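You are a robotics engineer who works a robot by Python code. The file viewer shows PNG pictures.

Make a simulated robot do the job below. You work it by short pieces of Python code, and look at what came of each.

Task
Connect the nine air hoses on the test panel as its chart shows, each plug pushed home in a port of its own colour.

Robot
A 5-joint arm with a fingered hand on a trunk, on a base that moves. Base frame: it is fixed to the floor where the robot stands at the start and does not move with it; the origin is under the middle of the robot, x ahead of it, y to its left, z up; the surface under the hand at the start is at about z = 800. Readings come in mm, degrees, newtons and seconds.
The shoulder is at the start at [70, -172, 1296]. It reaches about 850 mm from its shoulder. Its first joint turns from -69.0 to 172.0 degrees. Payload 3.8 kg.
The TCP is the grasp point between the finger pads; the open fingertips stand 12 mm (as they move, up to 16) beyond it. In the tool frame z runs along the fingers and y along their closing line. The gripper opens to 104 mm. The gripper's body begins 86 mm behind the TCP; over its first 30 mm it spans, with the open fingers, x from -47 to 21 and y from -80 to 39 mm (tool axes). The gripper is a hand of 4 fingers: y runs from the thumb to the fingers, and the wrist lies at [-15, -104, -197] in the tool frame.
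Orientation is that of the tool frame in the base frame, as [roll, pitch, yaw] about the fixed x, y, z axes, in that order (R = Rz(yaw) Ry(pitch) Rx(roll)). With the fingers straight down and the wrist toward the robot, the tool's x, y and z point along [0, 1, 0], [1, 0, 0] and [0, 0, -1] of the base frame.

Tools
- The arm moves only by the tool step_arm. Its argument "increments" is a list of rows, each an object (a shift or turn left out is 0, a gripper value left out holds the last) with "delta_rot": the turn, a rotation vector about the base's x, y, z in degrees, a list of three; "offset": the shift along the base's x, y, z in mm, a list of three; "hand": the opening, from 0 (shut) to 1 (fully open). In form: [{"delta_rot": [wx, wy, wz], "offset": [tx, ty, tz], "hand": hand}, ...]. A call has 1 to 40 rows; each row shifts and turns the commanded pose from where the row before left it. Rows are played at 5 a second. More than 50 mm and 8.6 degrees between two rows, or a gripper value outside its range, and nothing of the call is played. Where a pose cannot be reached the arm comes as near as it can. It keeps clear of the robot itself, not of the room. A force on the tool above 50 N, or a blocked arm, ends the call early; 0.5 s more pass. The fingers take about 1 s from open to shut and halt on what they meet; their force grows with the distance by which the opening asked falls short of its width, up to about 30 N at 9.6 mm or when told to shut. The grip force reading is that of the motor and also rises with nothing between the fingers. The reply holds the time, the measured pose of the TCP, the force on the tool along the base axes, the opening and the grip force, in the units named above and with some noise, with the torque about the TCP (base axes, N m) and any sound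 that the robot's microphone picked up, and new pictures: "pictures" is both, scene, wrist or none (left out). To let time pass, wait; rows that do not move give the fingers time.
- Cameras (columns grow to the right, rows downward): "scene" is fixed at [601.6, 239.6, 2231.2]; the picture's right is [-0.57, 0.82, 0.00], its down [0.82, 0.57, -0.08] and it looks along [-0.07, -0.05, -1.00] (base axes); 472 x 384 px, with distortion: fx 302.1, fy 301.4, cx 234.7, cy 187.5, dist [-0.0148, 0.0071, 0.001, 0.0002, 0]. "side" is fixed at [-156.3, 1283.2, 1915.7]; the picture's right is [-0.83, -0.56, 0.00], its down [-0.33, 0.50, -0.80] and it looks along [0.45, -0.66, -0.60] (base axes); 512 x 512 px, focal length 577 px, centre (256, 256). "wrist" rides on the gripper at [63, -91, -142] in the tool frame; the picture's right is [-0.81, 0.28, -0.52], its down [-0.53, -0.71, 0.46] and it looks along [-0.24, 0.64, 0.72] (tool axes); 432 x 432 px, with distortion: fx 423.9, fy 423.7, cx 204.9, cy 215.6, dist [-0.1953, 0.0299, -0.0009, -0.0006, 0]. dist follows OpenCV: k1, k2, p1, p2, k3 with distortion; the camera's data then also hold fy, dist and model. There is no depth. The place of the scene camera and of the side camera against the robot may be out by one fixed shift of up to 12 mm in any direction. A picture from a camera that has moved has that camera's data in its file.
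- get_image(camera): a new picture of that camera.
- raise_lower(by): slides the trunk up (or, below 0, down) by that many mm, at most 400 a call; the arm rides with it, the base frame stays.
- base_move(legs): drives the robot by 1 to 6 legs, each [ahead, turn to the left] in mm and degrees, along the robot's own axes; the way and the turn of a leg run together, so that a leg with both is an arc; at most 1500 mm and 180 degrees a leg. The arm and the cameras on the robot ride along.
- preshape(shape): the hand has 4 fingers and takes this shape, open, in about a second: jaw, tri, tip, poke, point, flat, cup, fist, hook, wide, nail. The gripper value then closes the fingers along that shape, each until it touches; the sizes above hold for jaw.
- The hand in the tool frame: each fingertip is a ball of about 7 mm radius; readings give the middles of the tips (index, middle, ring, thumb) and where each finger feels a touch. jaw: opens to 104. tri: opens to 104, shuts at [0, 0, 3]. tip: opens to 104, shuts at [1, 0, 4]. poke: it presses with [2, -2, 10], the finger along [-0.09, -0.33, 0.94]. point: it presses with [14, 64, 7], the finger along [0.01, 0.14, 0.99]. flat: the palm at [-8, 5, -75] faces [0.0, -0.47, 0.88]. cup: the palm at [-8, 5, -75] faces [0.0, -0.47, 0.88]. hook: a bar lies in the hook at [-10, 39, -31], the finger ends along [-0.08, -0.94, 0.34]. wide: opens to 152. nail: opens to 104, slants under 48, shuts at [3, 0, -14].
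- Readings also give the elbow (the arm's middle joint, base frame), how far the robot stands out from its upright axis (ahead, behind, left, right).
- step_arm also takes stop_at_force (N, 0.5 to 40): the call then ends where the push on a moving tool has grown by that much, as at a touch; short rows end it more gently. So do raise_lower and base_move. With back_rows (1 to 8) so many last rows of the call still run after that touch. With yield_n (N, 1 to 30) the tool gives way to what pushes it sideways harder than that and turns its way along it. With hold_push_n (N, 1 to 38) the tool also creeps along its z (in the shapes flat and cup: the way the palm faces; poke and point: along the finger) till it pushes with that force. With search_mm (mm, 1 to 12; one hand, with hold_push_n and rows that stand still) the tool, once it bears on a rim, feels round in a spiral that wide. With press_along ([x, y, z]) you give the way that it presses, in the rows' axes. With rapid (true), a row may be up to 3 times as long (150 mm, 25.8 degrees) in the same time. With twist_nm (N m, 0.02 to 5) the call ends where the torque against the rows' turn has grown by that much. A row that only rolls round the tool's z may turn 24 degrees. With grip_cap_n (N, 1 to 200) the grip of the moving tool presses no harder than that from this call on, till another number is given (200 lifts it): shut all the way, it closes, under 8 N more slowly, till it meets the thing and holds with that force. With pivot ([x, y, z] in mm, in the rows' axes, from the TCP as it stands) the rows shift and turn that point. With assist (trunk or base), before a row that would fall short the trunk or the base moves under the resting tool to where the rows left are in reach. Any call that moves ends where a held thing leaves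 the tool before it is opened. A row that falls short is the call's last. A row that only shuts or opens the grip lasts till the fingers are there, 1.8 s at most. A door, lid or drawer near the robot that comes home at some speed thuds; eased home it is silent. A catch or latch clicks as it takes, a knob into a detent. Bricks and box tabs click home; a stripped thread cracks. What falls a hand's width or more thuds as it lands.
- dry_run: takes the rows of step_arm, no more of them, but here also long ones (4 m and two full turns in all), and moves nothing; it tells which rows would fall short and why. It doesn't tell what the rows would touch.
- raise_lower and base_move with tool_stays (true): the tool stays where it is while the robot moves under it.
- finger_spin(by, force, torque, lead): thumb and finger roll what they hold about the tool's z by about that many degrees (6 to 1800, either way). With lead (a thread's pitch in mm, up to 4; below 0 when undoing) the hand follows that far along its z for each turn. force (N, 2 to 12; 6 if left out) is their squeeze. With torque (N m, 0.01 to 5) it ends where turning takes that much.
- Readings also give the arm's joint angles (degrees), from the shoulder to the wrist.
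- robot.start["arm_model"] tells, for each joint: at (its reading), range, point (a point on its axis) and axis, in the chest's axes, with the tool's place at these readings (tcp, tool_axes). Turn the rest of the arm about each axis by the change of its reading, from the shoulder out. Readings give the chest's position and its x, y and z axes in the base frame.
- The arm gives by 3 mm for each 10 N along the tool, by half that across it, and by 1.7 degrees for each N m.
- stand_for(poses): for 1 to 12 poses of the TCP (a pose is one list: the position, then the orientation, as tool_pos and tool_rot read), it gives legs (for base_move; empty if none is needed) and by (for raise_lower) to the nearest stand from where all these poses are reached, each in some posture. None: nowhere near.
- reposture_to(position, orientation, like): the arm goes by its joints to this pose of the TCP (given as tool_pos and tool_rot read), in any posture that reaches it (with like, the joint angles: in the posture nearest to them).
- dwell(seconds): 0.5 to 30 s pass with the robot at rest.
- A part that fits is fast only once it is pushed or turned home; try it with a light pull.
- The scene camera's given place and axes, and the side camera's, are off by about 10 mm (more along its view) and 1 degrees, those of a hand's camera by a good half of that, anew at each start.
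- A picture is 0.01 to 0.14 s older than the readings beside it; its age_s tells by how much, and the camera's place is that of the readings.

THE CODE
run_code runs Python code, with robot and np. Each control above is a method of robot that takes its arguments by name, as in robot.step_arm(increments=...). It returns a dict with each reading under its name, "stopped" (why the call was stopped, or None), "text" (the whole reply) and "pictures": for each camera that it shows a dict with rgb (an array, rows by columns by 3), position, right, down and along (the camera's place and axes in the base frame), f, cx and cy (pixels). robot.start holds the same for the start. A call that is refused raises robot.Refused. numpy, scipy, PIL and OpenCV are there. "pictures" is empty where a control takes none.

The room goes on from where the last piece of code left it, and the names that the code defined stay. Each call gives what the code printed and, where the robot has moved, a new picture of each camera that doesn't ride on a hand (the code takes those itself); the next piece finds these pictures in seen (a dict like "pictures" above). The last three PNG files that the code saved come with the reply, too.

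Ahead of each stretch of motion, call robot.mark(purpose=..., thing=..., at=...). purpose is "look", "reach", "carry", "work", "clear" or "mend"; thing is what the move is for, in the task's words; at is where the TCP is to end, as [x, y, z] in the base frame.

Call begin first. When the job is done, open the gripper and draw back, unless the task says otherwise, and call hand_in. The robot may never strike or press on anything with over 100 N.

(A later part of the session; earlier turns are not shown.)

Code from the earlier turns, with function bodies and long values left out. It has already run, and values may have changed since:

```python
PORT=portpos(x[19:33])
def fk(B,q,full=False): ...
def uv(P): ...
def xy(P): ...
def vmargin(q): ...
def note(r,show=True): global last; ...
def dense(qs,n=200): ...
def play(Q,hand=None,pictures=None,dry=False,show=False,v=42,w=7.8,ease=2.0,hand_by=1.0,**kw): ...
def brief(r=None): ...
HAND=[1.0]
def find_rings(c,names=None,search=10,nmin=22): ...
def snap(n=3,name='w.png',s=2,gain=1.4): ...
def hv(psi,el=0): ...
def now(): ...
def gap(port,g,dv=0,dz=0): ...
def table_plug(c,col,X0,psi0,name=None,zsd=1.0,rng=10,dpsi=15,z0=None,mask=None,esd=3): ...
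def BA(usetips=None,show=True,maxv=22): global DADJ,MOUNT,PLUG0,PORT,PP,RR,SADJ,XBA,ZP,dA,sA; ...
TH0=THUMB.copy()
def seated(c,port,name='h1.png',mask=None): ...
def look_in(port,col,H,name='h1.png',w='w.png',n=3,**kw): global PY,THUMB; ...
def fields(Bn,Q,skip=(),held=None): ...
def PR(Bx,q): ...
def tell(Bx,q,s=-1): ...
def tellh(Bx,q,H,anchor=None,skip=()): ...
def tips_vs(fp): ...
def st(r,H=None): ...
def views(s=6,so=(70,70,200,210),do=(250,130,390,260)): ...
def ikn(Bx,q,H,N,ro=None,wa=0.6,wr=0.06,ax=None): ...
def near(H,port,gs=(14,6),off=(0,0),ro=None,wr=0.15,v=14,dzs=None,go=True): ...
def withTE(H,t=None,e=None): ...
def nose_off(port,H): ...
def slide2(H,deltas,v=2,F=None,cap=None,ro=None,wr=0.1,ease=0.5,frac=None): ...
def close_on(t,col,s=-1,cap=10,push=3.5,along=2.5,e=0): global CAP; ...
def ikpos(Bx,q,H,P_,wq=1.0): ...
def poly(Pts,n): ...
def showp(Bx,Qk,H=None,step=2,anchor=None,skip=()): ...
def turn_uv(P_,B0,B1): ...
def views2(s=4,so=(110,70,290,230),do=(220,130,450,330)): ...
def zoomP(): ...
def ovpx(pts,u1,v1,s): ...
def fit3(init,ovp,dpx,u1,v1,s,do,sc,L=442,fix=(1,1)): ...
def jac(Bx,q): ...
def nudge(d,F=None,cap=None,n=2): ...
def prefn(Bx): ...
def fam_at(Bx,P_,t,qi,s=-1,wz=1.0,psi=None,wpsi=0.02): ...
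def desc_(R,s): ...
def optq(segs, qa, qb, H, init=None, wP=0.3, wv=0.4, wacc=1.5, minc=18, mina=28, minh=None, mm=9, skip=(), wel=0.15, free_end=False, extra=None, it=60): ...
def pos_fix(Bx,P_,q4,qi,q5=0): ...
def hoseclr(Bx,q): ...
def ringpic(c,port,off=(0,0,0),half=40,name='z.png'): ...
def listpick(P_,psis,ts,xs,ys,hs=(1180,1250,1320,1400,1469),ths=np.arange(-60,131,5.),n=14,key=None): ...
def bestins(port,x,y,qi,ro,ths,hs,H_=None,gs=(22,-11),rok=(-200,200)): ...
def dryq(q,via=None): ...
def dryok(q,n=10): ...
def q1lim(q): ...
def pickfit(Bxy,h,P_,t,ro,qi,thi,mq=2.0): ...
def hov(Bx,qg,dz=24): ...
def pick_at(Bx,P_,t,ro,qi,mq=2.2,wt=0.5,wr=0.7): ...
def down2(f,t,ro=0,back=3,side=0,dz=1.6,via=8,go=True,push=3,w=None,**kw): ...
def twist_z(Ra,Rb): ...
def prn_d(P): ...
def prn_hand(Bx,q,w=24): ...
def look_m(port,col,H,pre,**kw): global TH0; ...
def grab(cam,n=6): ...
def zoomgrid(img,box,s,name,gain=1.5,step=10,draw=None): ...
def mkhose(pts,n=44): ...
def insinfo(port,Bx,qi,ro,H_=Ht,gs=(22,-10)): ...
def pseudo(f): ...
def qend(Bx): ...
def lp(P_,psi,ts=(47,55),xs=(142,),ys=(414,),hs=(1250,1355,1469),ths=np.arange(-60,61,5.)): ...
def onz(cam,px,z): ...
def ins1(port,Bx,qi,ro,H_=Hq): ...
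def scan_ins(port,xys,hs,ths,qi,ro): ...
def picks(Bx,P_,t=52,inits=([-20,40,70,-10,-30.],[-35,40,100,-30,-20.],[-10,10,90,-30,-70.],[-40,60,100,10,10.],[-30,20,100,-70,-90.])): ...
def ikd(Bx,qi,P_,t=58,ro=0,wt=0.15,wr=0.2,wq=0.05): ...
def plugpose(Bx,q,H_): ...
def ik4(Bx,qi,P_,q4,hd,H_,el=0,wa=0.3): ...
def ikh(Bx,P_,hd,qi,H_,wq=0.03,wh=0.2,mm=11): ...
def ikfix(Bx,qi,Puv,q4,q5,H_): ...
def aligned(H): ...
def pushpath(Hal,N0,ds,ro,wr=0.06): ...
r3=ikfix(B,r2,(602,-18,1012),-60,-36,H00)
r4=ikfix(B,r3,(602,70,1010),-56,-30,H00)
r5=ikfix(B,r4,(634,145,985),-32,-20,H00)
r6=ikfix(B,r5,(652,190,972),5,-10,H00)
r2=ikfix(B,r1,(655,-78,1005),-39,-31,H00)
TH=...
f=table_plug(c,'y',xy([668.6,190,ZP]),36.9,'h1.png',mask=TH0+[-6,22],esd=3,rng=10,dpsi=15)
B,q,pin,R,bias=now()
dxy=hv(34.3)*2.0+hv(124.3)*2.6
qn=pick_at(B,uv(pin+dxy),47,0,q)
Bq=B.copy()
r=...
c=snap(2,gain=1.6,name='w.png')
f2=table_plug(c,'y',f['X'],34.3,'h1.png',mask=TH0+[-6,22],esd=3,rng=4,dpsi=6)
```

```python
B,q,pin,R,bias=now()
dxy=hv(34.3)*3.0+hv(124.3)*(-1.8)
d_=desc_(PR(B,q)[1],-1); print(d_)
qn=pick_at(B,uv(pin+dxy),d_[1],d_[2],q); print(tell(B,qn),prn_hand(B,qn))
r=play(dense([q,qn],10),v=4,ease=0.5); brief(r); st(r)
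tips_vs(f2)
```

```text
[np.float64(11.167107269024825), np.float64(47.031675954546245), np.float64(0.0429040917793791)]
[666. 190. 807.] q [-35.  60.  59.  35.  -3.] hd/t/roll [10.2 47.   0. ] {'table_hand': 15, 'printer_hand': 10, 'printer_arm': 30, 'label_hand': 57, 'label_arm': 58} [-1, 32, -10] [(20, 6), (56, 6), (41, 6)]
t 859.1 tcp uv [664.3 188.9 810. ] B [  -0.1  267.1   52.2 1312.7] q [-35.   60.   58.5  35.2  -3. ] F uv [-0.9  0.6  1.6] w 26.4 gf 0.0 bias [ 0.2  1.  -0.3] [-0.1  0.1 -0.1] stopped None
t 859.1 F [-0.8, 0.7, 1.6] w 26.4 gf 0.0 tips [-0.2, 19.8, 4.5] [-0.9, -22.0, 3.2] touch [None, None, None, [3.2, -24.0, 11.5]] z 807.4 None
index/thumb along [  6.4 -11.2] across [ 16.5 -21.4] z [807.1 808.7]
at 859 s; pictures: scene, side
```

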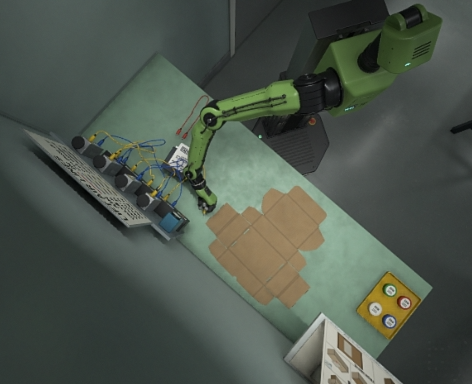

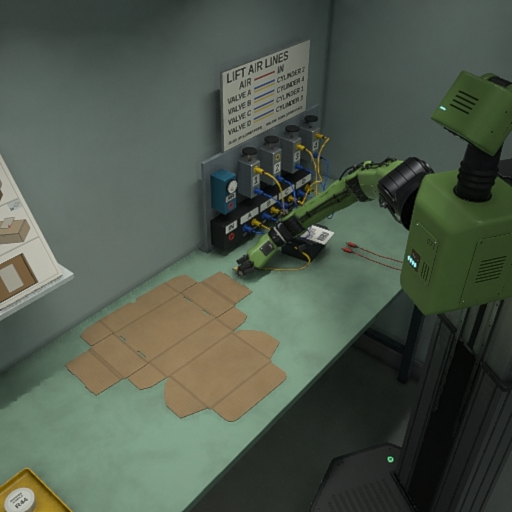

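```python
H=close_on(47,'y',along=3,e=6,push=5); HAND[0]=0.0
print(H)
```

```text
t 860.9 F [-0.4, 1.2, 4.4] w 11.7 gf 9.9 tips [0.4, 12.5, 3.5] [0.1, -10.4, 1.5] touch [[0.9, 11.1, 7.1], None, None, [0.7, -4.5, 2.5]] z 807.7 [2.  1.3]
in hand [-0.74  2.16  5.62 48.14 11.1 ] sd [0.4  0.54 0.89 0.6  0.84] 63 65 0.26
rings {}
plug centre from the tips middle: along 3.1, outward 1.3; tips apart 23.0 w 11.7 gf 9.9 [[0.9, 11.1, 7.1], None, None, [0.7, -4.5, 2.5]]
   e from the tips -3.2
{'s': -1, 'X': array([-0.74,  2.16,  5.62]), 'a': array([-0.65,  0.19,  0.73]), 't': np.float64(48.13530087025054), 'e': np.float64(11.102786189001968)}
at 861 s; pictures: scene, side, w.png, h1.png
```

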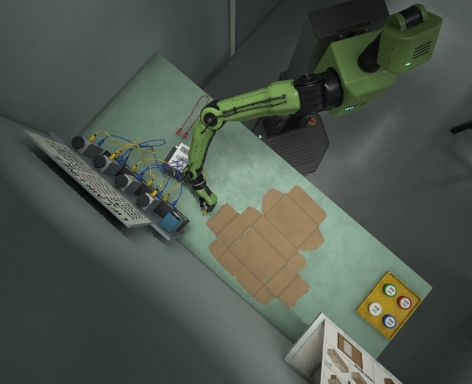

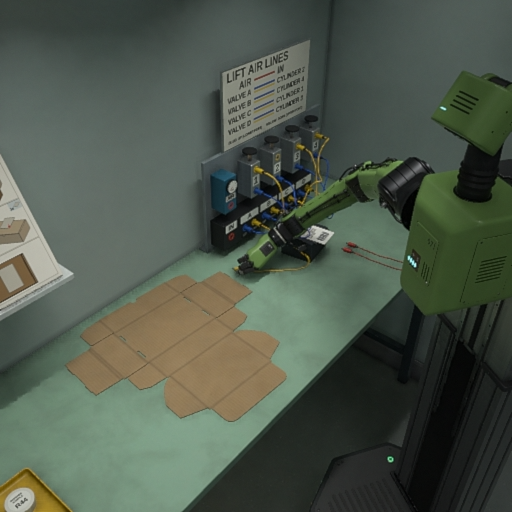

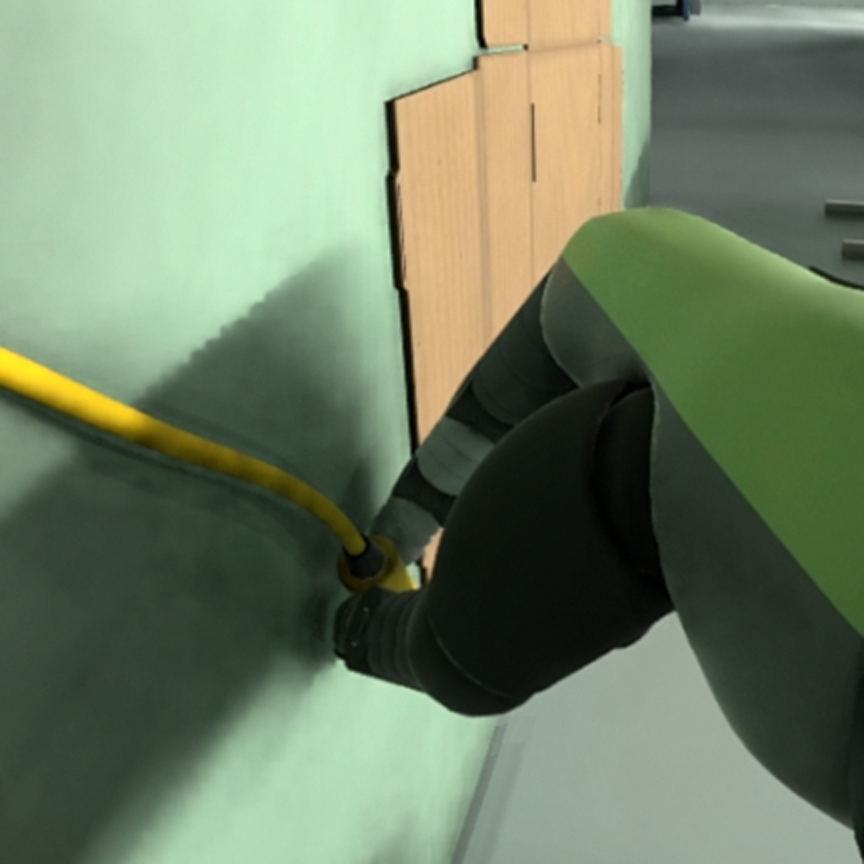

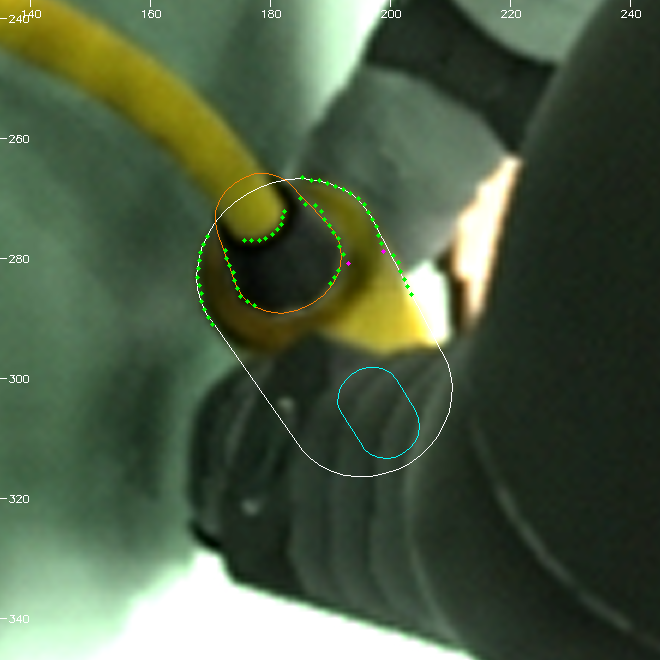

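```python
B,q,pin,R,bias=now()
robot.mark(purpose='carry',thing=TH,at=[float(x) for x in gap('2y',52)])
r=note(robot.raise_lower(by=float(1483-B[3])),False); brief(r); st(r)
H=look_in(None,'y',H,sx=3,st=6,se=7,dts=(0,),rng=3.4,n=2)
views(5,so=(120,110,250,230),do=(210,150,350,300))
```

```text
t 863.4 tcp uv [662.8 187.7 976.9] B [  -0.1  267.    52.2 1481. ] q [-35.   59.9  58.5  35.3  -3. ] F uv [-0.4 -0.2 -0.5] w 13.1 gf 4.6 bias [-0.6 -0.3 -1.2] [ 0.   0.1 -0.1] stopped None
t 863.4 F [-0.4, -0.2, -0.5] w 13.1 gf 4.6 tips [0.9, 13.1, 3.2] [-0.5, -12.1, 3.1] touch [[0.1, 9.6, 3.9], None, None, [1.7, -6.0, 3.1]] z 974.5 None
in hand [-0.74  1.38  5.37 42.56 10.35] sd [0.41 0.52 0.86 0.78 0.89] 73 74 0.28
rings {}
plug centre from the tips middle: along 2.3, outward 1.0; tips apart 25.2 w 13.1 gf 4.6 [[0.1, 9.6, 3.9], None, None, [1.7, -6.0, 3.1]]
   e from the tips 2.2
at 864 s; pictures: scene, side, h1.png, sd.png, sc.png
```

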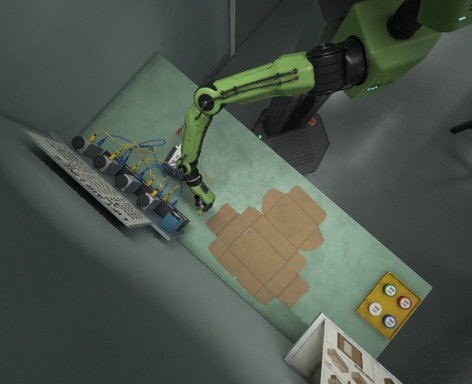

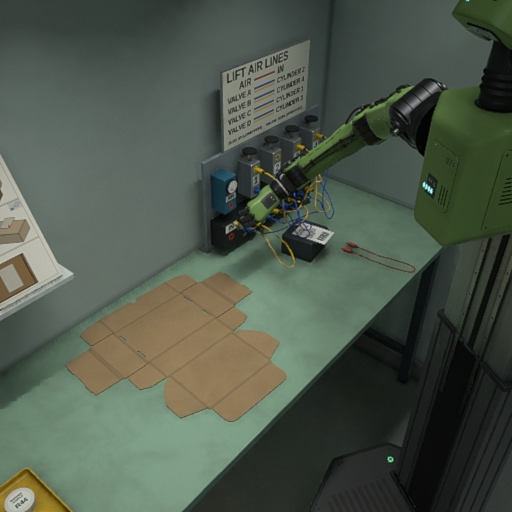

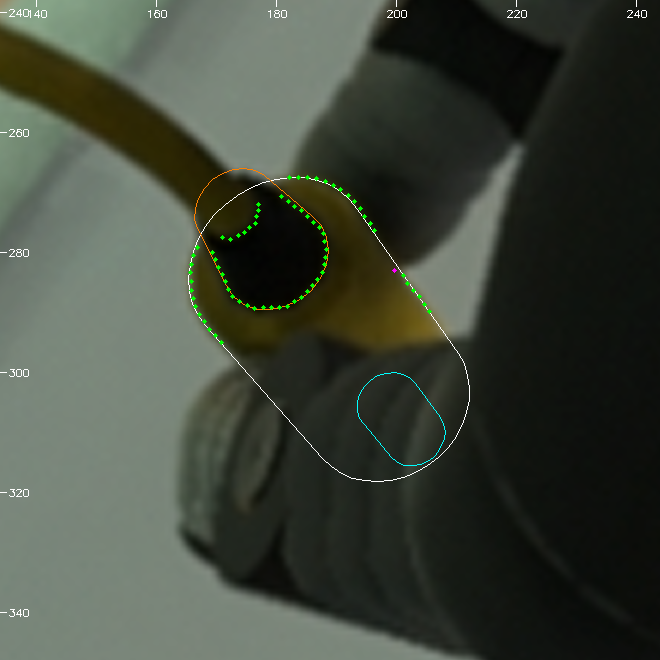

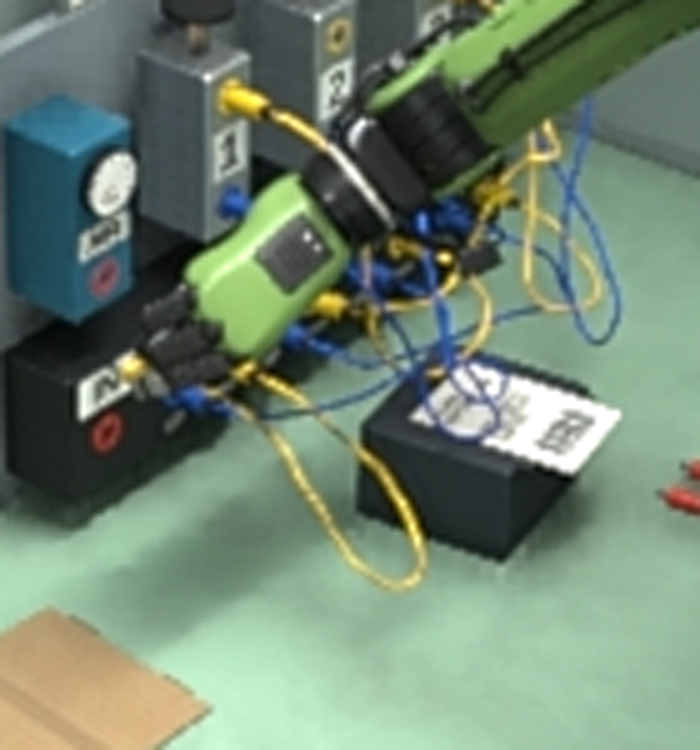

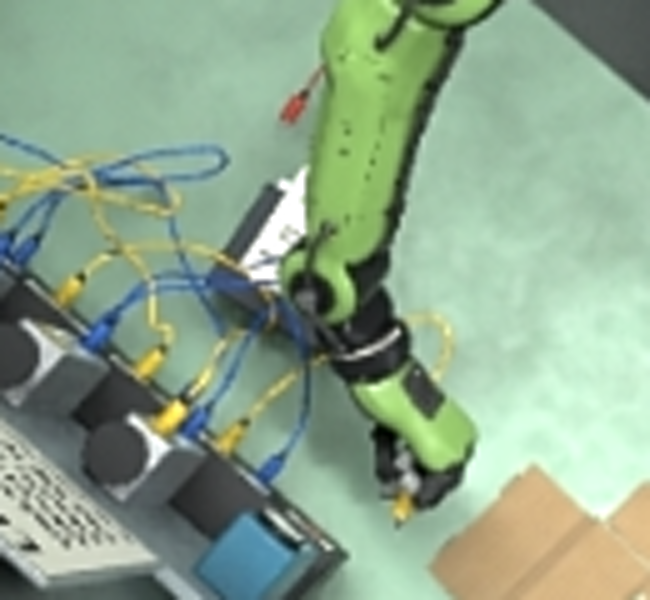

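```python
B,q,pin,R,bias=now()
He=withTE(dict(H),45.5,4.0)
ancY=uv(PORT['Ay'])-[20,0,0]
for Hx,nm in ((H,'now'),(He,'exp')):
    for init,ro in (([-29,60,56,-59,-70],-76),([-46,70,25,47,8],-25)):
        qq=np.array(init,float)
        for g in (-9,10,26,45):
            qq=ikn(B,qq,Hx,gap('2y',g),ro=ro,wr=0.03); print(nm,g,tellh(B,qq,Hx,ancY),'m %.0f'%vmargin(qq[None])[0])
print()
for P_ in ((660,130,1020),(655,70,1060),(650,20,1080),(655,-40,1078),(670,-80,1068)):
    for q4 in (50,65,78):
        qq=ikfix(B,[-40,65,30],P_,q4,3,He); print(tellh(B,qq,He,ancY),'m %.0f'%vmargin(qq[None])[0])
```

```text
now -9 [ 730.  -89. 1063.] hd -0 el -0 roll -79 q [-29.  60.  57. -53. -53.] [-9, 111, -6] {'cyl1_hand': 26, 'cyl2_hand': 19} L 226 bend 94 az -34 m 37
now 10 [ 711.  -89. 1063.] hd -0 el -0 roll -79 q [-35.  61.  63. -57. -49.] [10, 127, -7] {} L 228 bend 99 az -34 m 31
now 26 [ 695.  -89. 1063.] hd -0 el -0 roll -79 q [-39.  62.  67. -60. -45.] [26, 141, 1] {} L 231 bend 103 az -34 m 27
now 45 [ 676.  -89. 1063.] hd -0 el -0 roll -79 q [-43.  63.  72. -63. -41.] [45, 158, 4] {} L 236 bend 108 az -34 m 23
now -9 [ 730.  -89. 1063.] hd 0 el -0 roll -9 q [-36.  66.  14.  54.  16.] [-9, 147, 59] {'cyl2_hand': 19, 'cap2_hand': 16} L 226 bend 95 az 49 m 12
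now 10 [ 711.  -89. 1063.] hd 0 el -0 roll -4 q [-32.  64.   7.  63.  16.] [10, 159, 66] {} L 228 bend 99 az 54 m 5
now 26 [ 695.  -90. 1063.] hd 1 el -2 roll -2 q [-33.  63.   6.  68.  17.] [26, 167, 67] {} L 233 bend 106 az 55 m 4
now 45 [ 676.  -91. 1065.] hd 4 el -5 roll -1 q [-36.  63.   6.  72.  19.] [45, 176, 68] {} L 241 bend 113 az 55 m 4
exp -9 [ 730.  -89. 1063.] hd -0 el -0 roll -79 q [-27.  59.  56. -55. -64.] [-9, 107, -3] {'cyl2_hand': 21} L 226 bend 94 az -41 m 39
exp 10 [ 711.  -89. 1063.] hd -0 el -0 roll -78 q [-32.  60.  61. -59. -60.] [10, 123, -4] {} L 228 bend 99 az -42 m 34
exp 26 [ 695.  -89. 1063.] hd -0 el -0 roll -78 q [-36.  61.  66. -62. -57.] [26, 137, 3] {} L 231 bend 103 az -42 m 30
exp 45 [ 676.  -89. 1063.] hd -0 el -0 roll -77 q [-41.  61.  71. -65. -54.] [45, 154, 10] {} L 236 bend 108 az -43 m 25
exp -9 [ 730.  -89. 1063.] hd 0 el -0 roll -15 q [-38.  66.  17.  53.   8.] [-9, 147, 59] {'cyl2_hand': 21, 'cap2_hand': 22} L 226 bend 95 az 43 m 15
exp 10 [ 711.  -89. 1063.] hd 0 el -0 roll -9 q [-34.  64.  10.  63.   8.] [10, 158, 64] {} L 228 bend 99 az 49 m 8
exp 26 [ 695.  -89. 1063.] hd 1 el -1 roll -6 q [-33.  63.   6.  69.   9.] [26, 168, 65] {} L 232 bend 104 az 52 m 4
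exp 45 [ 676.  -90. 1064.] hd 3 el -4 roll -5 q [-36.  63.   6.  73.  10.] [45, 177, 68] {} L 240 bend 112 az 53 m 4

[ 660.  130. 1020.] hd 33 el -9 roll -6 q [-50.  74.  54.  50.   3.] [52, 112, 57] {} L 197 bend 104 az 123 m 16
[ 660.  130. 1020.] hd 26 el -0 roll 9 q [-36.  63.  40.  65.   3.] [50, 119, 42] {} L 195 bend 101 az 137 m 30
[ 660.  130. 1020.] hd 20 el 6 roll 20 q [-23.  55.  24.  78.   3.] [49, 131, 37] {} L 195 bend 100 az 147 m 22
[ 668.   71. 1036.] hd 42 el -27 roll -23 q [-73.  92.  53.  50.   3.] [56, 115, 27] {} L 193 bend 125 az 89 m -7
[ 655.   70. 1060.] hd 43 el -21 roll -12 q [-64.  84.  45.  65.   3.] [67, 125, 27] {} L 218 bend 121 az 102 m 2
[ 655.   70. 1060.] hd 32 el -3 roll 5 q [-41.  67.  31.  78.   3.] [66, 123, 23] {} L 213 bend 109 az 115 m 25
[ 672.   16. 1040.] hd 38 el -31 roll -28 q [-78.  92.  48.  50.   3.] [51, 121, -5] {} L 196 bend 141 az 66 m -12
[ 657.   19. 1067.] hd 44 el -33 roll -20 q [-78.  92.  42.  65.   3.] [64, 118, 5] {} L 226 bend 142 az 81 m -12
[ 650.   20. 1080.] hd 36 el -14 roll -5 q [-55.  75.  31.  78.   3.] [75, 142, 20] {} L 236 bend 125 az 94 m 11
[ 670.  -47. 1051.] hd 33 el -35 roll -33 q [-85.  92.  44.  50.   3.] [53, 134, 28] {} L 224 bend 152 az 29 m -19
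[ 656.  -40. 1077.] hd 39 el -39 roll -25 q [-85.  92.  37.  65.   3.] [67, 121, 47] {} L 249 bend 156 az 49 m -19
[ 655.  -40. 1078.] hd 26 el -10 roll -8 q [-51.  70.  21.  78.   3.] [74, 163, 47] {} L 243 bend 128 az 70 m 15
[ 673.  -82. 1063.] hd 29 el -37 roll -36 q [-89.  92.  41.  50.   3.] [50, 135, 55] {} L 248 bend 151 az 9 m -23
[ 670.  -80. 1068.] hd 20 el -14 roll -20 q [-57.  72.  26.  65.   3.] [53, 165, 71] {} L 246 bend 129 az 43 m 9
[ 670.  -80. 1068.] hd 9 el -0 roll -5 q [-34.  62.   4.  78.   3.] [51, 181, 74] {} L 240 bend 113 az 57 m 2
at 864 s; pictures: none, as the robot has not moved
```

```python
k1=ikfix(B,r6,(652,188,972),3,-12,H)
k2=ikfix(B,r5,(632,143,990),-35,-22,H)
k3=ikfix(B,r4,(600,68,1025),-62,-32,He)
k4=ikfix(B,r3,(598,-18,1055),-72,-45,He)
k5=ikfix(B,r2,(645,-80,1064),-69,-52,He)
qb=ikn(B,np.array([-36,61,66,-62,-57.]),He,gap('2y',30),ro=-78,wr=0.03)
Q=dense([q,k1,k2,k3,k4,k5,qb],90)
for k in list(Q[::5])+[Q[-1]]: print(tellh(B,k,He,ancY),'m %.0f'%vmargin(k[None])[0],hoseclr(B,k))
print(tellh(B,qb,H,ancY))
play(Q,dry=True,v=24)
```

```text
[667. 191. 975.] hd 20 el 1 roll -0 q [-35.  60.  58.  35.  -3.] [62, 134, 82] {} L 203 bend 95 az 148 m 31 {}
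[665. 193. 976.] hd 22 el 1 roll -6 q [-38.  62.  64.  28.  -5.] [65, 136, 85] {} L 205 bend 94 az 143 m 28 {}
[662. 194. 975.] hd 23 el 1 roll -12 q [-41.  65.  70.  20.  -7.] [68, 141, 85] {} L 206 bend 94 az 137 m 25 {}
[658. 192. 974.] hd 24 el 0 roll -18 q [-44.  66.  75.  12. -10.] [72, 149, 85] {} L 206 bend 95 az 131 m 22 {}
[652. 188. 972.] hd 24 el -0 roll -25 q [-46.  67.  80.   3. -12.] [75, 161, 85] {} L 205 bend 97 az 125 m 20 {}
[647. 182. 973.] hd 23 el -0 roll -31 q [-47.  68.  85.  -7. -15.] [78, 175, 85] {} L 203 bend 100 az 117 m 19 {}
[642. 172. 977.] hd 21 el -0 roll -38 q [-49.  68.  89. -17. -17.] [81, 190, 85] {} L 201 bend 104 az 107 m 17 {}
[637. 156. 984.] hd 20 el 0 roll -46 q [-50.  69.  93. -28. -20.] [83, 205, 85] {} L 199 bend 108 az 95 m 16 {}
[628. 135. 993.] hd 18 el -0 roll -54 q [-51.  69.  97. -39. -23.] [87, 220, 85] {} L 198 bend 114 az 80 m 15 {}
[ 615.  110. 1006.] hd 17 el -1 roll -63 q [-53.  69. 101. -50. -26.] [96, 238, 82] {} L 204 bend 121 az 64 m 13 {}
[ 603.   80. 1020.] hd 15 el -2 roll -73 q [-55.  69. 103. -59. -30.] [110, 252, 68] {} L 214 bend 128 az 44 m 11 {}
[ 596.   33. 1037.] hd 14 el -5 roll -86 q [-58.  68. 102. -67. -37.] [124, 258, 38] {} L 226 bend 135 az 16 m 8 {}
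[ 598.  -17. 1055.] hd 13 el -9 roll -80 q [-61.  68.  99. -72. -45.] [125, 245, 49] {} L 246 bend 139 az -13 m 5 {}
[ 612.  -41. 1060.] hd 11 el -9 roll -76 q [-59.  67.  94. -72. -48.] [113, 231, 48] {} L 247 bend 135 az -26 m 7 {}
[ 630.  -63. 1063.] hd 8 el -7 roll -75 q [-55.  65.  87. -70. -50.] [92, 214, 42] {} L 247 bend 128 az -36 m 11 {}
[ 645.  -80. 1064.] hd 4 el -4 roll -75 q [-50.  63.  81. -69. -52.] [76, 192, 37] {} L 247 bend 120 az -42 m 16 {}
[ 660.  -89. 1065.] hd 2 el -3 roll -75 q [-46.  62.  75. -67. -54.] [61, 174, 25] {} L 245 bend 114 az -45 m 20 {}
[ 676.  -92. 1064.] hd 1 el -1 roll -76 q [-41.  61.  70. -65. -55.] [45, 155, 14] {} L 239 bend 109 az -44 m 25 {}
[ 691.  -89. 1063.] hd -0 el 0 roll -78 q [-37.  61.  67. -62. -57.] [30, 141, 6] {} L 232 bend 104 az -42 m 29 {'y2': (6, 1, [656.0, 17.0, 1029.0])}
[ 691.  -89. 1063.] hd 2 el -7 roll -78 q [-37.  61.  67. -62. -57.] [30, 141, 6] {} L 235 bend 111 az -41
22 rows; every row is in reach
at 864 s; pictures: scene, side
```

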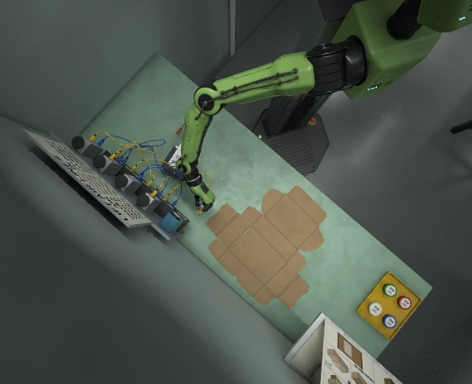

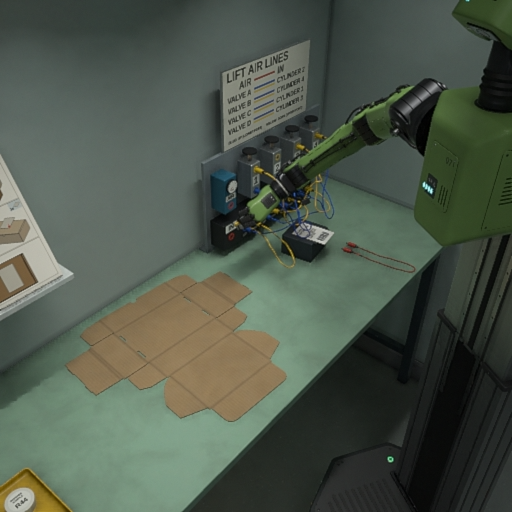

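```python
k3=ikfix(B,r4,(611,68,1025),-62,-32,He)
k4=ikfix(B,r3,(611,-18,1053),-73,-45,He)
k5=ikfix(B,r2,(650,-80,1064),-69,-52,He)
Q=dense([q,k1,k2,k3,k4,k5,qb],90)
print(vmargin(Q).min(), min(fields(B[None],k[None],(),He)[2][0] for k in Q[:75]))
robot.mark(purpose='carry',thing=TH,at=[float(x) for x in fk(B,qb)[0]])
r=play(Q,v=24,grip_cap_n=13)
brief(r); st(r)
H=look_in('2y','y',He,sx=3,st=7,se=7,dts=(0,),rng=3.4,n=2)
views(5,so=(90,110,220,230),do=(220,130,360,290))
```

```text
11.65377535500862 24.886968027866125
t 868.3 tcp uv [ 685.7  -84.8 1064.3] B [  -1.2  267.2   52.2 1483.6] q [-37.3  60.6  66.9 -62.3 -56.5] F uv [-0.1  0.2 -0.3] w 12.2 gf 5.6 bias [ 0.1 -0.4 -0.3] [-0.  0. -0.] stopped None
t 868.3 F [-0.1, 0.2, -0.3] w 12.2 gf 5.6 tips [1.1, 13.6, 3.5] [-1.7, -11.1, 1.5] touch [[0.8, 8.7, 3.8], None, None, [1.0, -5.3, 2.6]] z 1065.1 None
in hand [ 1.39  1.05  6.96 57.4   1.99] sd [0.39 0.52 0.88 0.68 0.92] 80 80 0.31
rings {}
plug centre from the tips middle: along 2.8, outward 3.8; tips apart 24.9 w 12.2 gf 5.6 [[0.8, 8.7, 3.8], None, None, [1.0, -5.3, 2.6]]
   e from the tips -0.4
nose-port uv [-32.9  -5.6   3.7] axis off deg [-11.1   4.2]
at 870 s; pictures: scene, side, h1.png, sd.png, sc.png
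```

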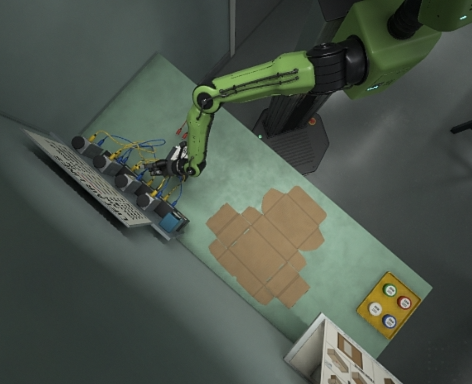

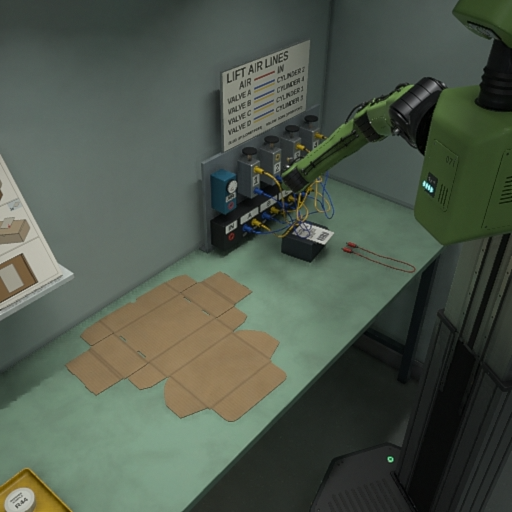

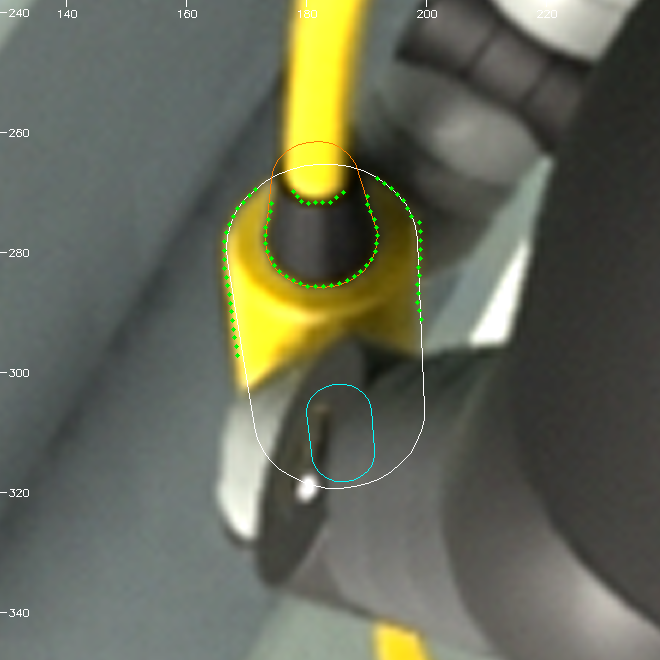

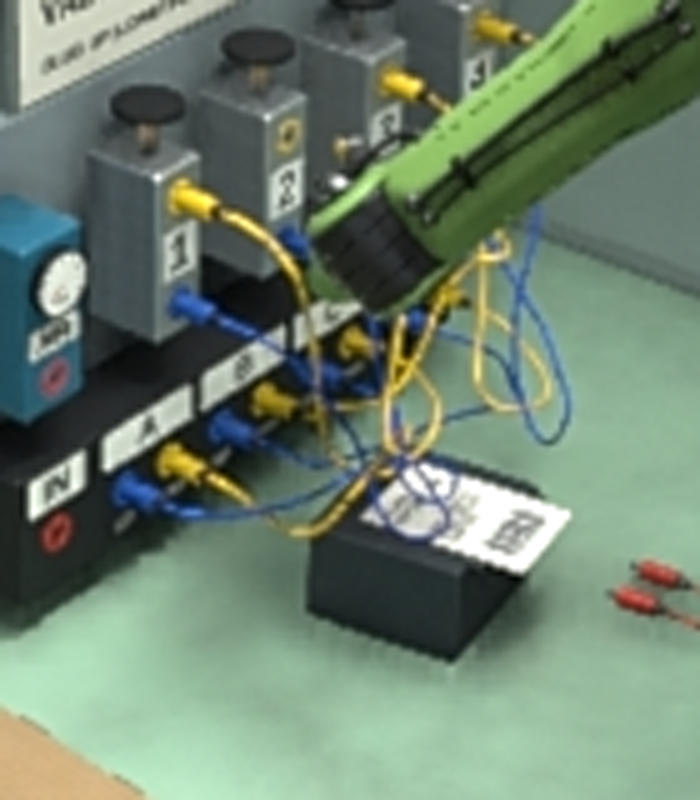

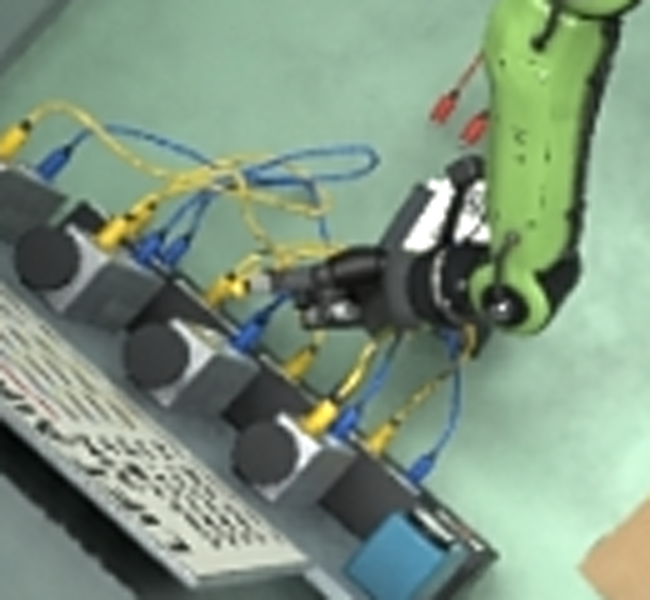

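```python
c=snap(3,gain=1.3,name='w.png')
rg=find_rings(c,nmin=8) 
print({k:(np.round(uv(f_['X']-PORT[k])[1:],1).tolist(),round(float(f_['rad']),2),f_['n']) for k,f_ in rg.items()})
ringpic(c,'2y',off=(0,0,0))
B,q,pin,R,bias=now()
for g in (20,10,0,-9): print(tellh(B,ikn(B,q,H,gap('2y',g),ro=-78,wr=0.01),H,ancY))
```

```text
{}
[ 701.  -89. 1063.] hd -0 el -0 roll -82 q [-49.  66.  71. -50. -51.] [20, 167, 14] {} L 230 bend 102 az -39
[ 711.  -89. 1063.] hd -0 el -0 roll -81 q [-46.  65.  68. -49. -54.] [10, 157, 13] {} L 228 bend 99 az -40
[ 721.  -89. 1063.] hd -0 el -0 roll -81 q [-43.  64.  65. -48. -57.] [0, 147, 9] {} L 227 bend 97 az -40
[ 730.  -89. 1063.] hd -0 el -0 roll -81 q [-40.  63.  62. -46. -60.] [-9, 139, 6] {'cyl2_hand': 29} L 226 bend 94 az -40
at 870 s; pictures: w.png, z.png
```

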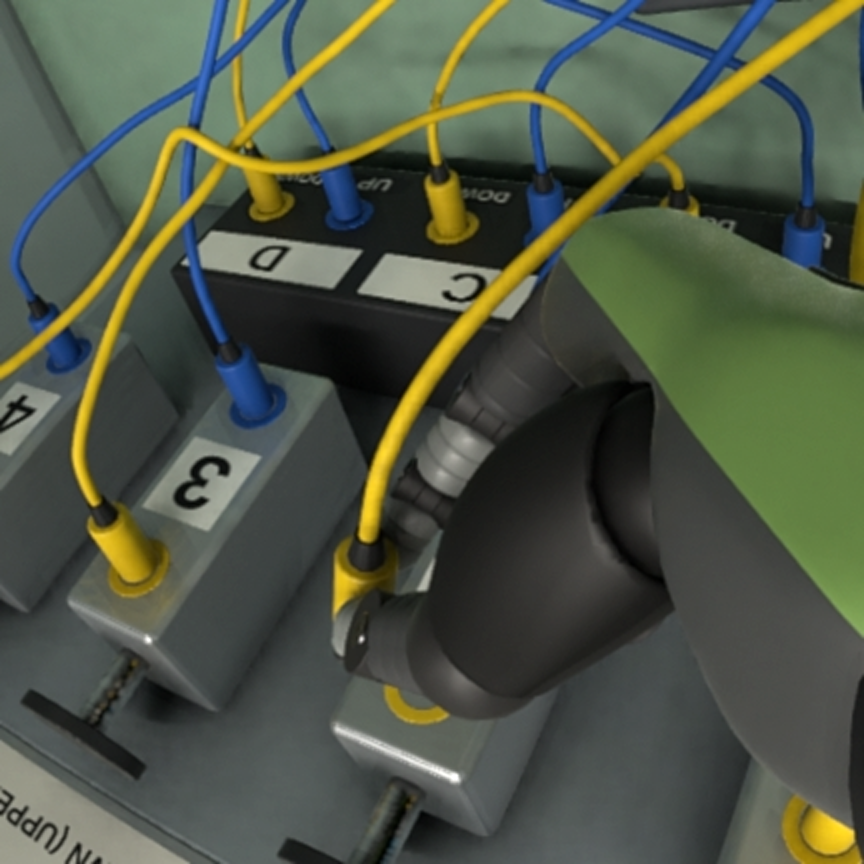

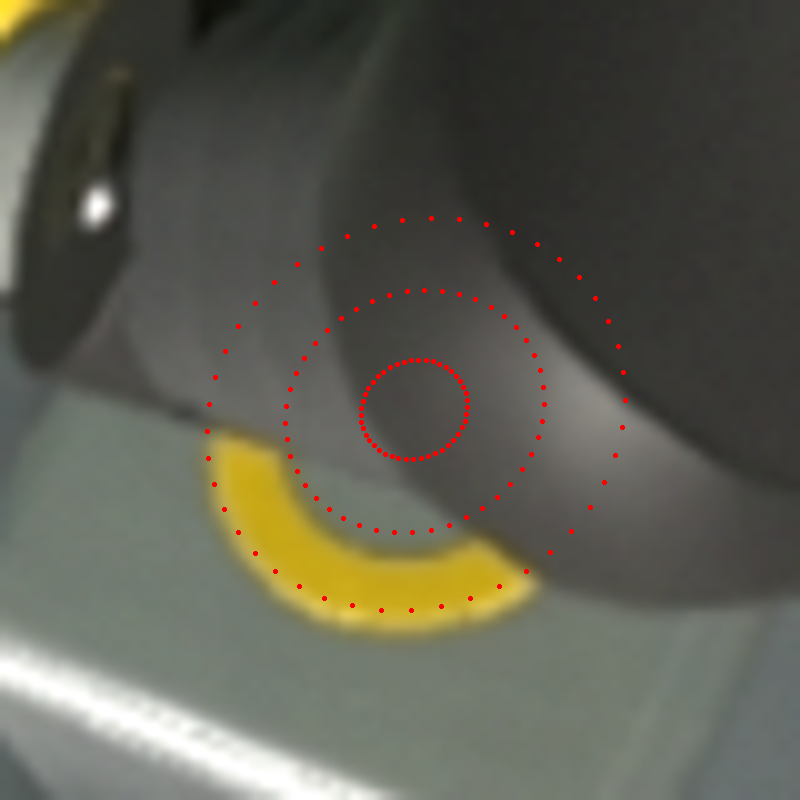

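```python
ringpic(c,'2y',off=(0,0.9,1.0))
for k in ('3y','3b'):
    try: seated(c,k)
    except Exception as e: print(k,e)
```

```text
3y depth, dv, dz, angles (array([ 8.3,  0.1, -0.2, -1.8,  3.3]), array([0.6, 0.5, 0.2, 1.3, 0.8]), 85, 85)
3b depth, dv, dz, angles (array([ 8.5, -0.3,  0.4, -0.4, -0.1]), array([0.6, 0.4, 0.3, 1.3, 0.9]), 82, 82)
at 870 s; pictures: z.png, h1.png
```

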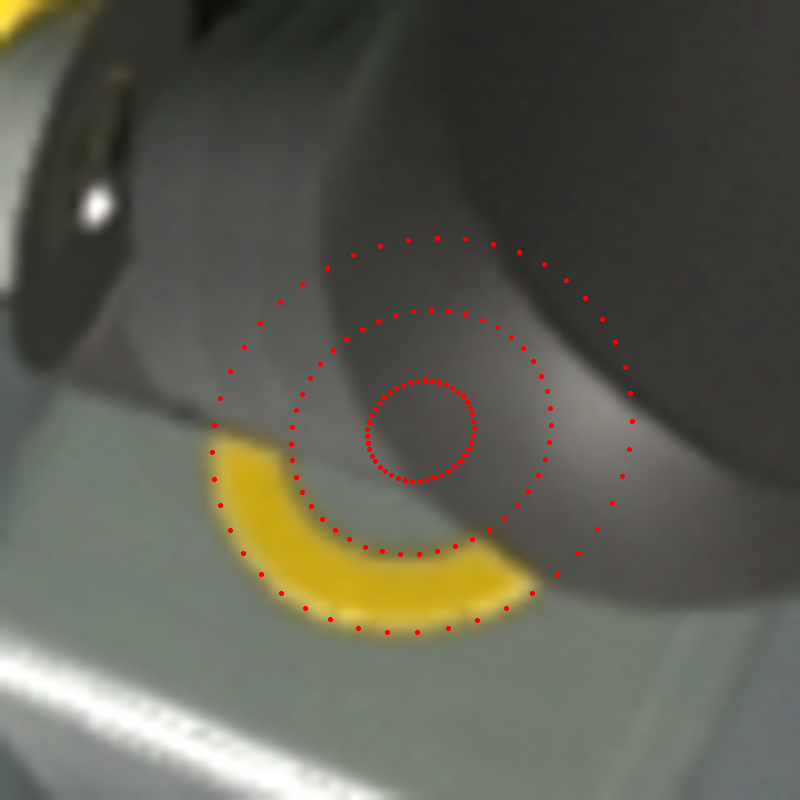

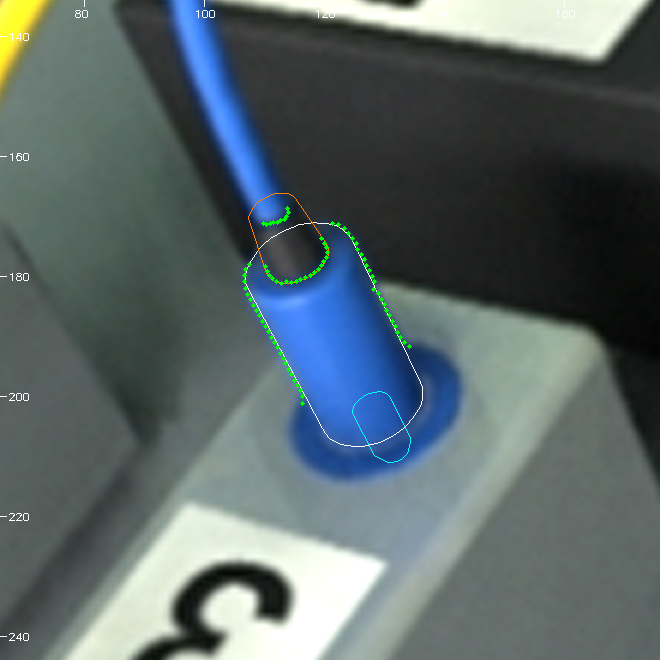

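```python
robot.mark(purpose='work',thing=TH,at=[float(x) for x in fk(B,ikn(B,q,H,gap('2y',-9),ro=-81,wr=0.01))[0]])
near(H,'2y',(16,6),(0.7,1.0),-81,dzs=(0.5,0),wr=0.01,v=12)
H=look_in('2y','y',H,sx=2,st=5,se=5,dts=(0,),rng=2.8,n=3)
print(nose_off('2y',H))
```

```text
[ 705.  -88. 1064.] hd -0 el -0 roll -81 q [-48.  66.  70. -50. -52.] [16, 163, 13] {}
[ 715.  -88. 1064.] hd 0 el 0 roll -81 q [-45.  65.  67. -49. -55.] [6, 153, 12] {}
t 871.0 tcp uv [ 710.7  -85.6 1061.7] B [  -0.9  267.2   52.2 1483.6] q [-45.2  65.   66.9 -48.6 -55. ] F uv [-0.   0.5  0.4] w 12.1 gf 6.5 bias [-0.1 -2.4 -2.3] [0.1 0.1 0. ] stopped None
t 871.0 F [0.0, 0.5, 0.4] w 12.1 gf 6.5 tips [0.1, 12.0, 3.5] [0.5, -11.4, 2.1] touch [[3.1, 8.1, 4.2], None, None, [2.2, -4.7, 4.6]] z 1062.9 [2.8 1.4]
in hand [ 2.91  1.03  7.6  65.09 -0.54] sd [0.34 0.5  0.85 0.4  0.96] 80 80 0.18
rings {}
plug centre from the tips middle: along 3.2, outward 4.4; tips apart 23.4 w 12.1 gf 6.5 [[3.1, 8.1, 4.2], None, None, [2.2, -4.7, 4.6]]
   e from the tips -3.5
nose-port uv [-6.9 -5.   1.3] axis off deg [-7.1  3.6]
[-5.88 -5.1   1.34]
at 871 s; pictures: scene, side, w.png, h1.png
```

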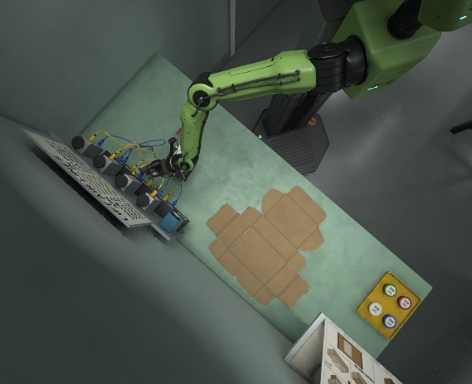

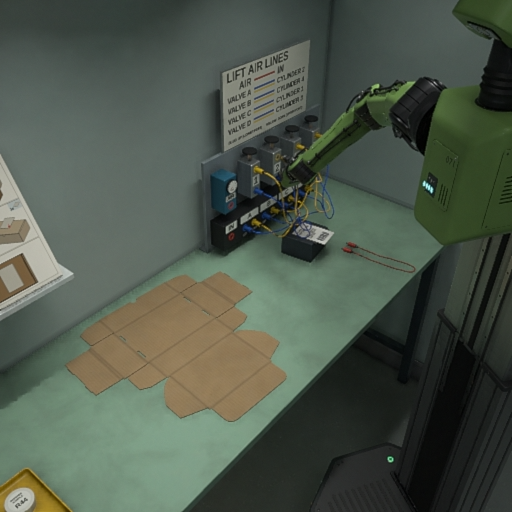

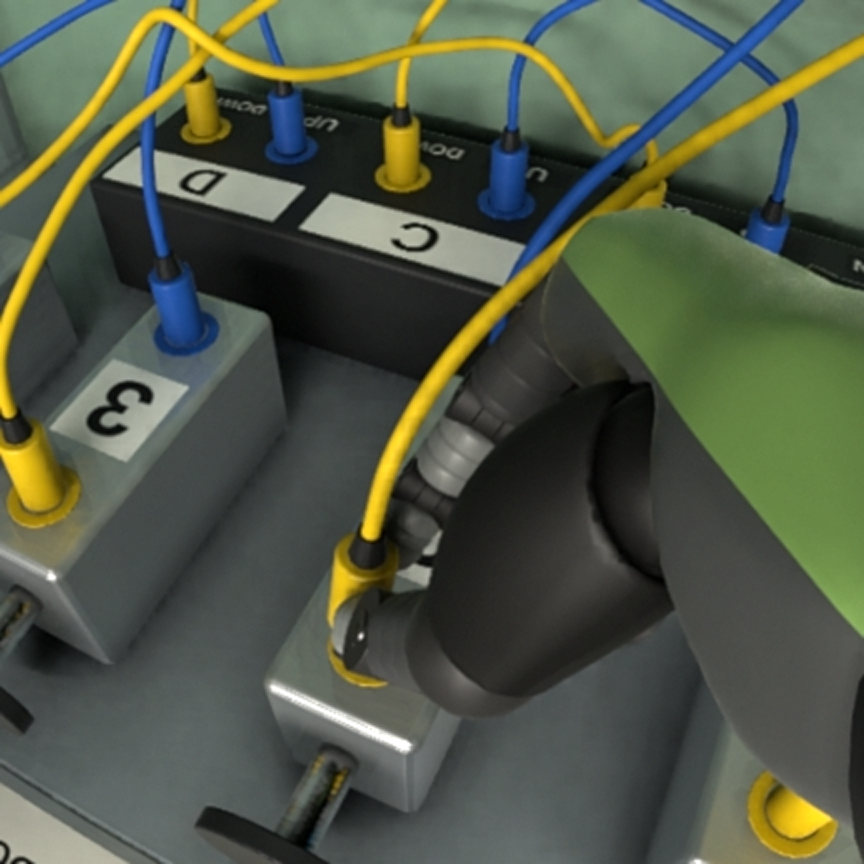

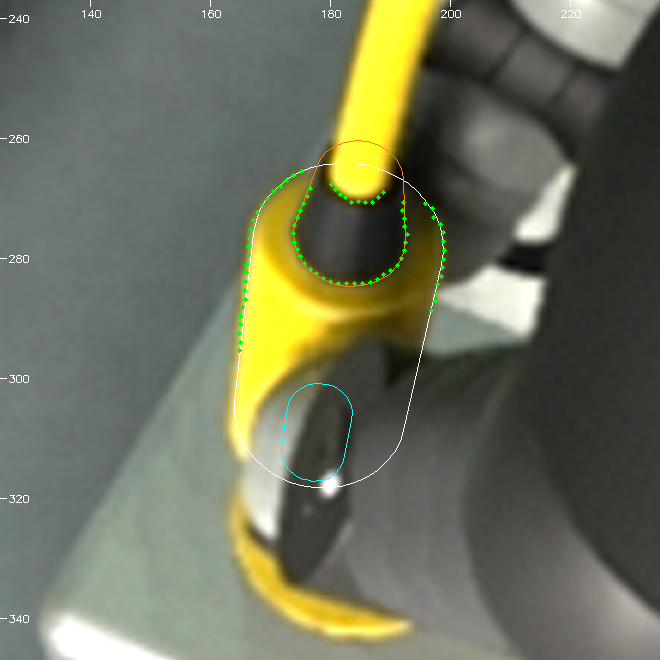

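```python
d=nose_off('2y',H)-np.array([0,0.7,1.0]); print(d)
r=slide2(H,[(-d[0]-3.2,-d[1]+0.3,-d[2])],v=5,F=5,cap=13,wr=0.01,frac=(0,))
H=look_in('2y','y',H,sx=2,st=5,se=5,dts=(0,),rng=2.8,n=1)
print(nose_off('2y',H))
```

```text
[-5.88 -5.8   0.34]
t 872.2 tcp uv [ 713.5  -78.  1062.4] B [  -1.   267.3   52.2 1483.6] q [-43.4  64.4  66.7 -49.5 -56.9] F uv [-0.4 -0.1 -1.1] w 12.1 gf 6.1 bias [ 1.  -0.6 -0.8] [-0.   0.  -0.1] stopped None
   heard None
t 872.2 F [-0.4, -0.1, -1.1] w 12.1 gf 6.1 tips [0.1, 12.0, 3.5] [0.5, -11.4, 2.1] touch [[0.8, 8.0, 4.0], None, None, [1.6, -4.6, 4.2]] z 1063.1 [1.4 1.4]
in hand [ 3.03  1.    7.86 65.6  -0.99] sd [0.35 0.5  0.92 0.33 1.17] 80 81 0.31
rings {}
plug centre from the tips middle: along 3.5, outward 4.6; tips apart 23.4 w 12.1 gf 6.1 [[0.8, 8.0, 4.0], None, None, [1.6, -4.6, 4.2]]
   e from the tips -3.5
nose-port uv [-4.2  1.5  1.8] axis off deg [-7.7  4.2]
[-3.25  1.38  1.91]
at 873 s; pictures: scene, side, w.png, h1.png
```

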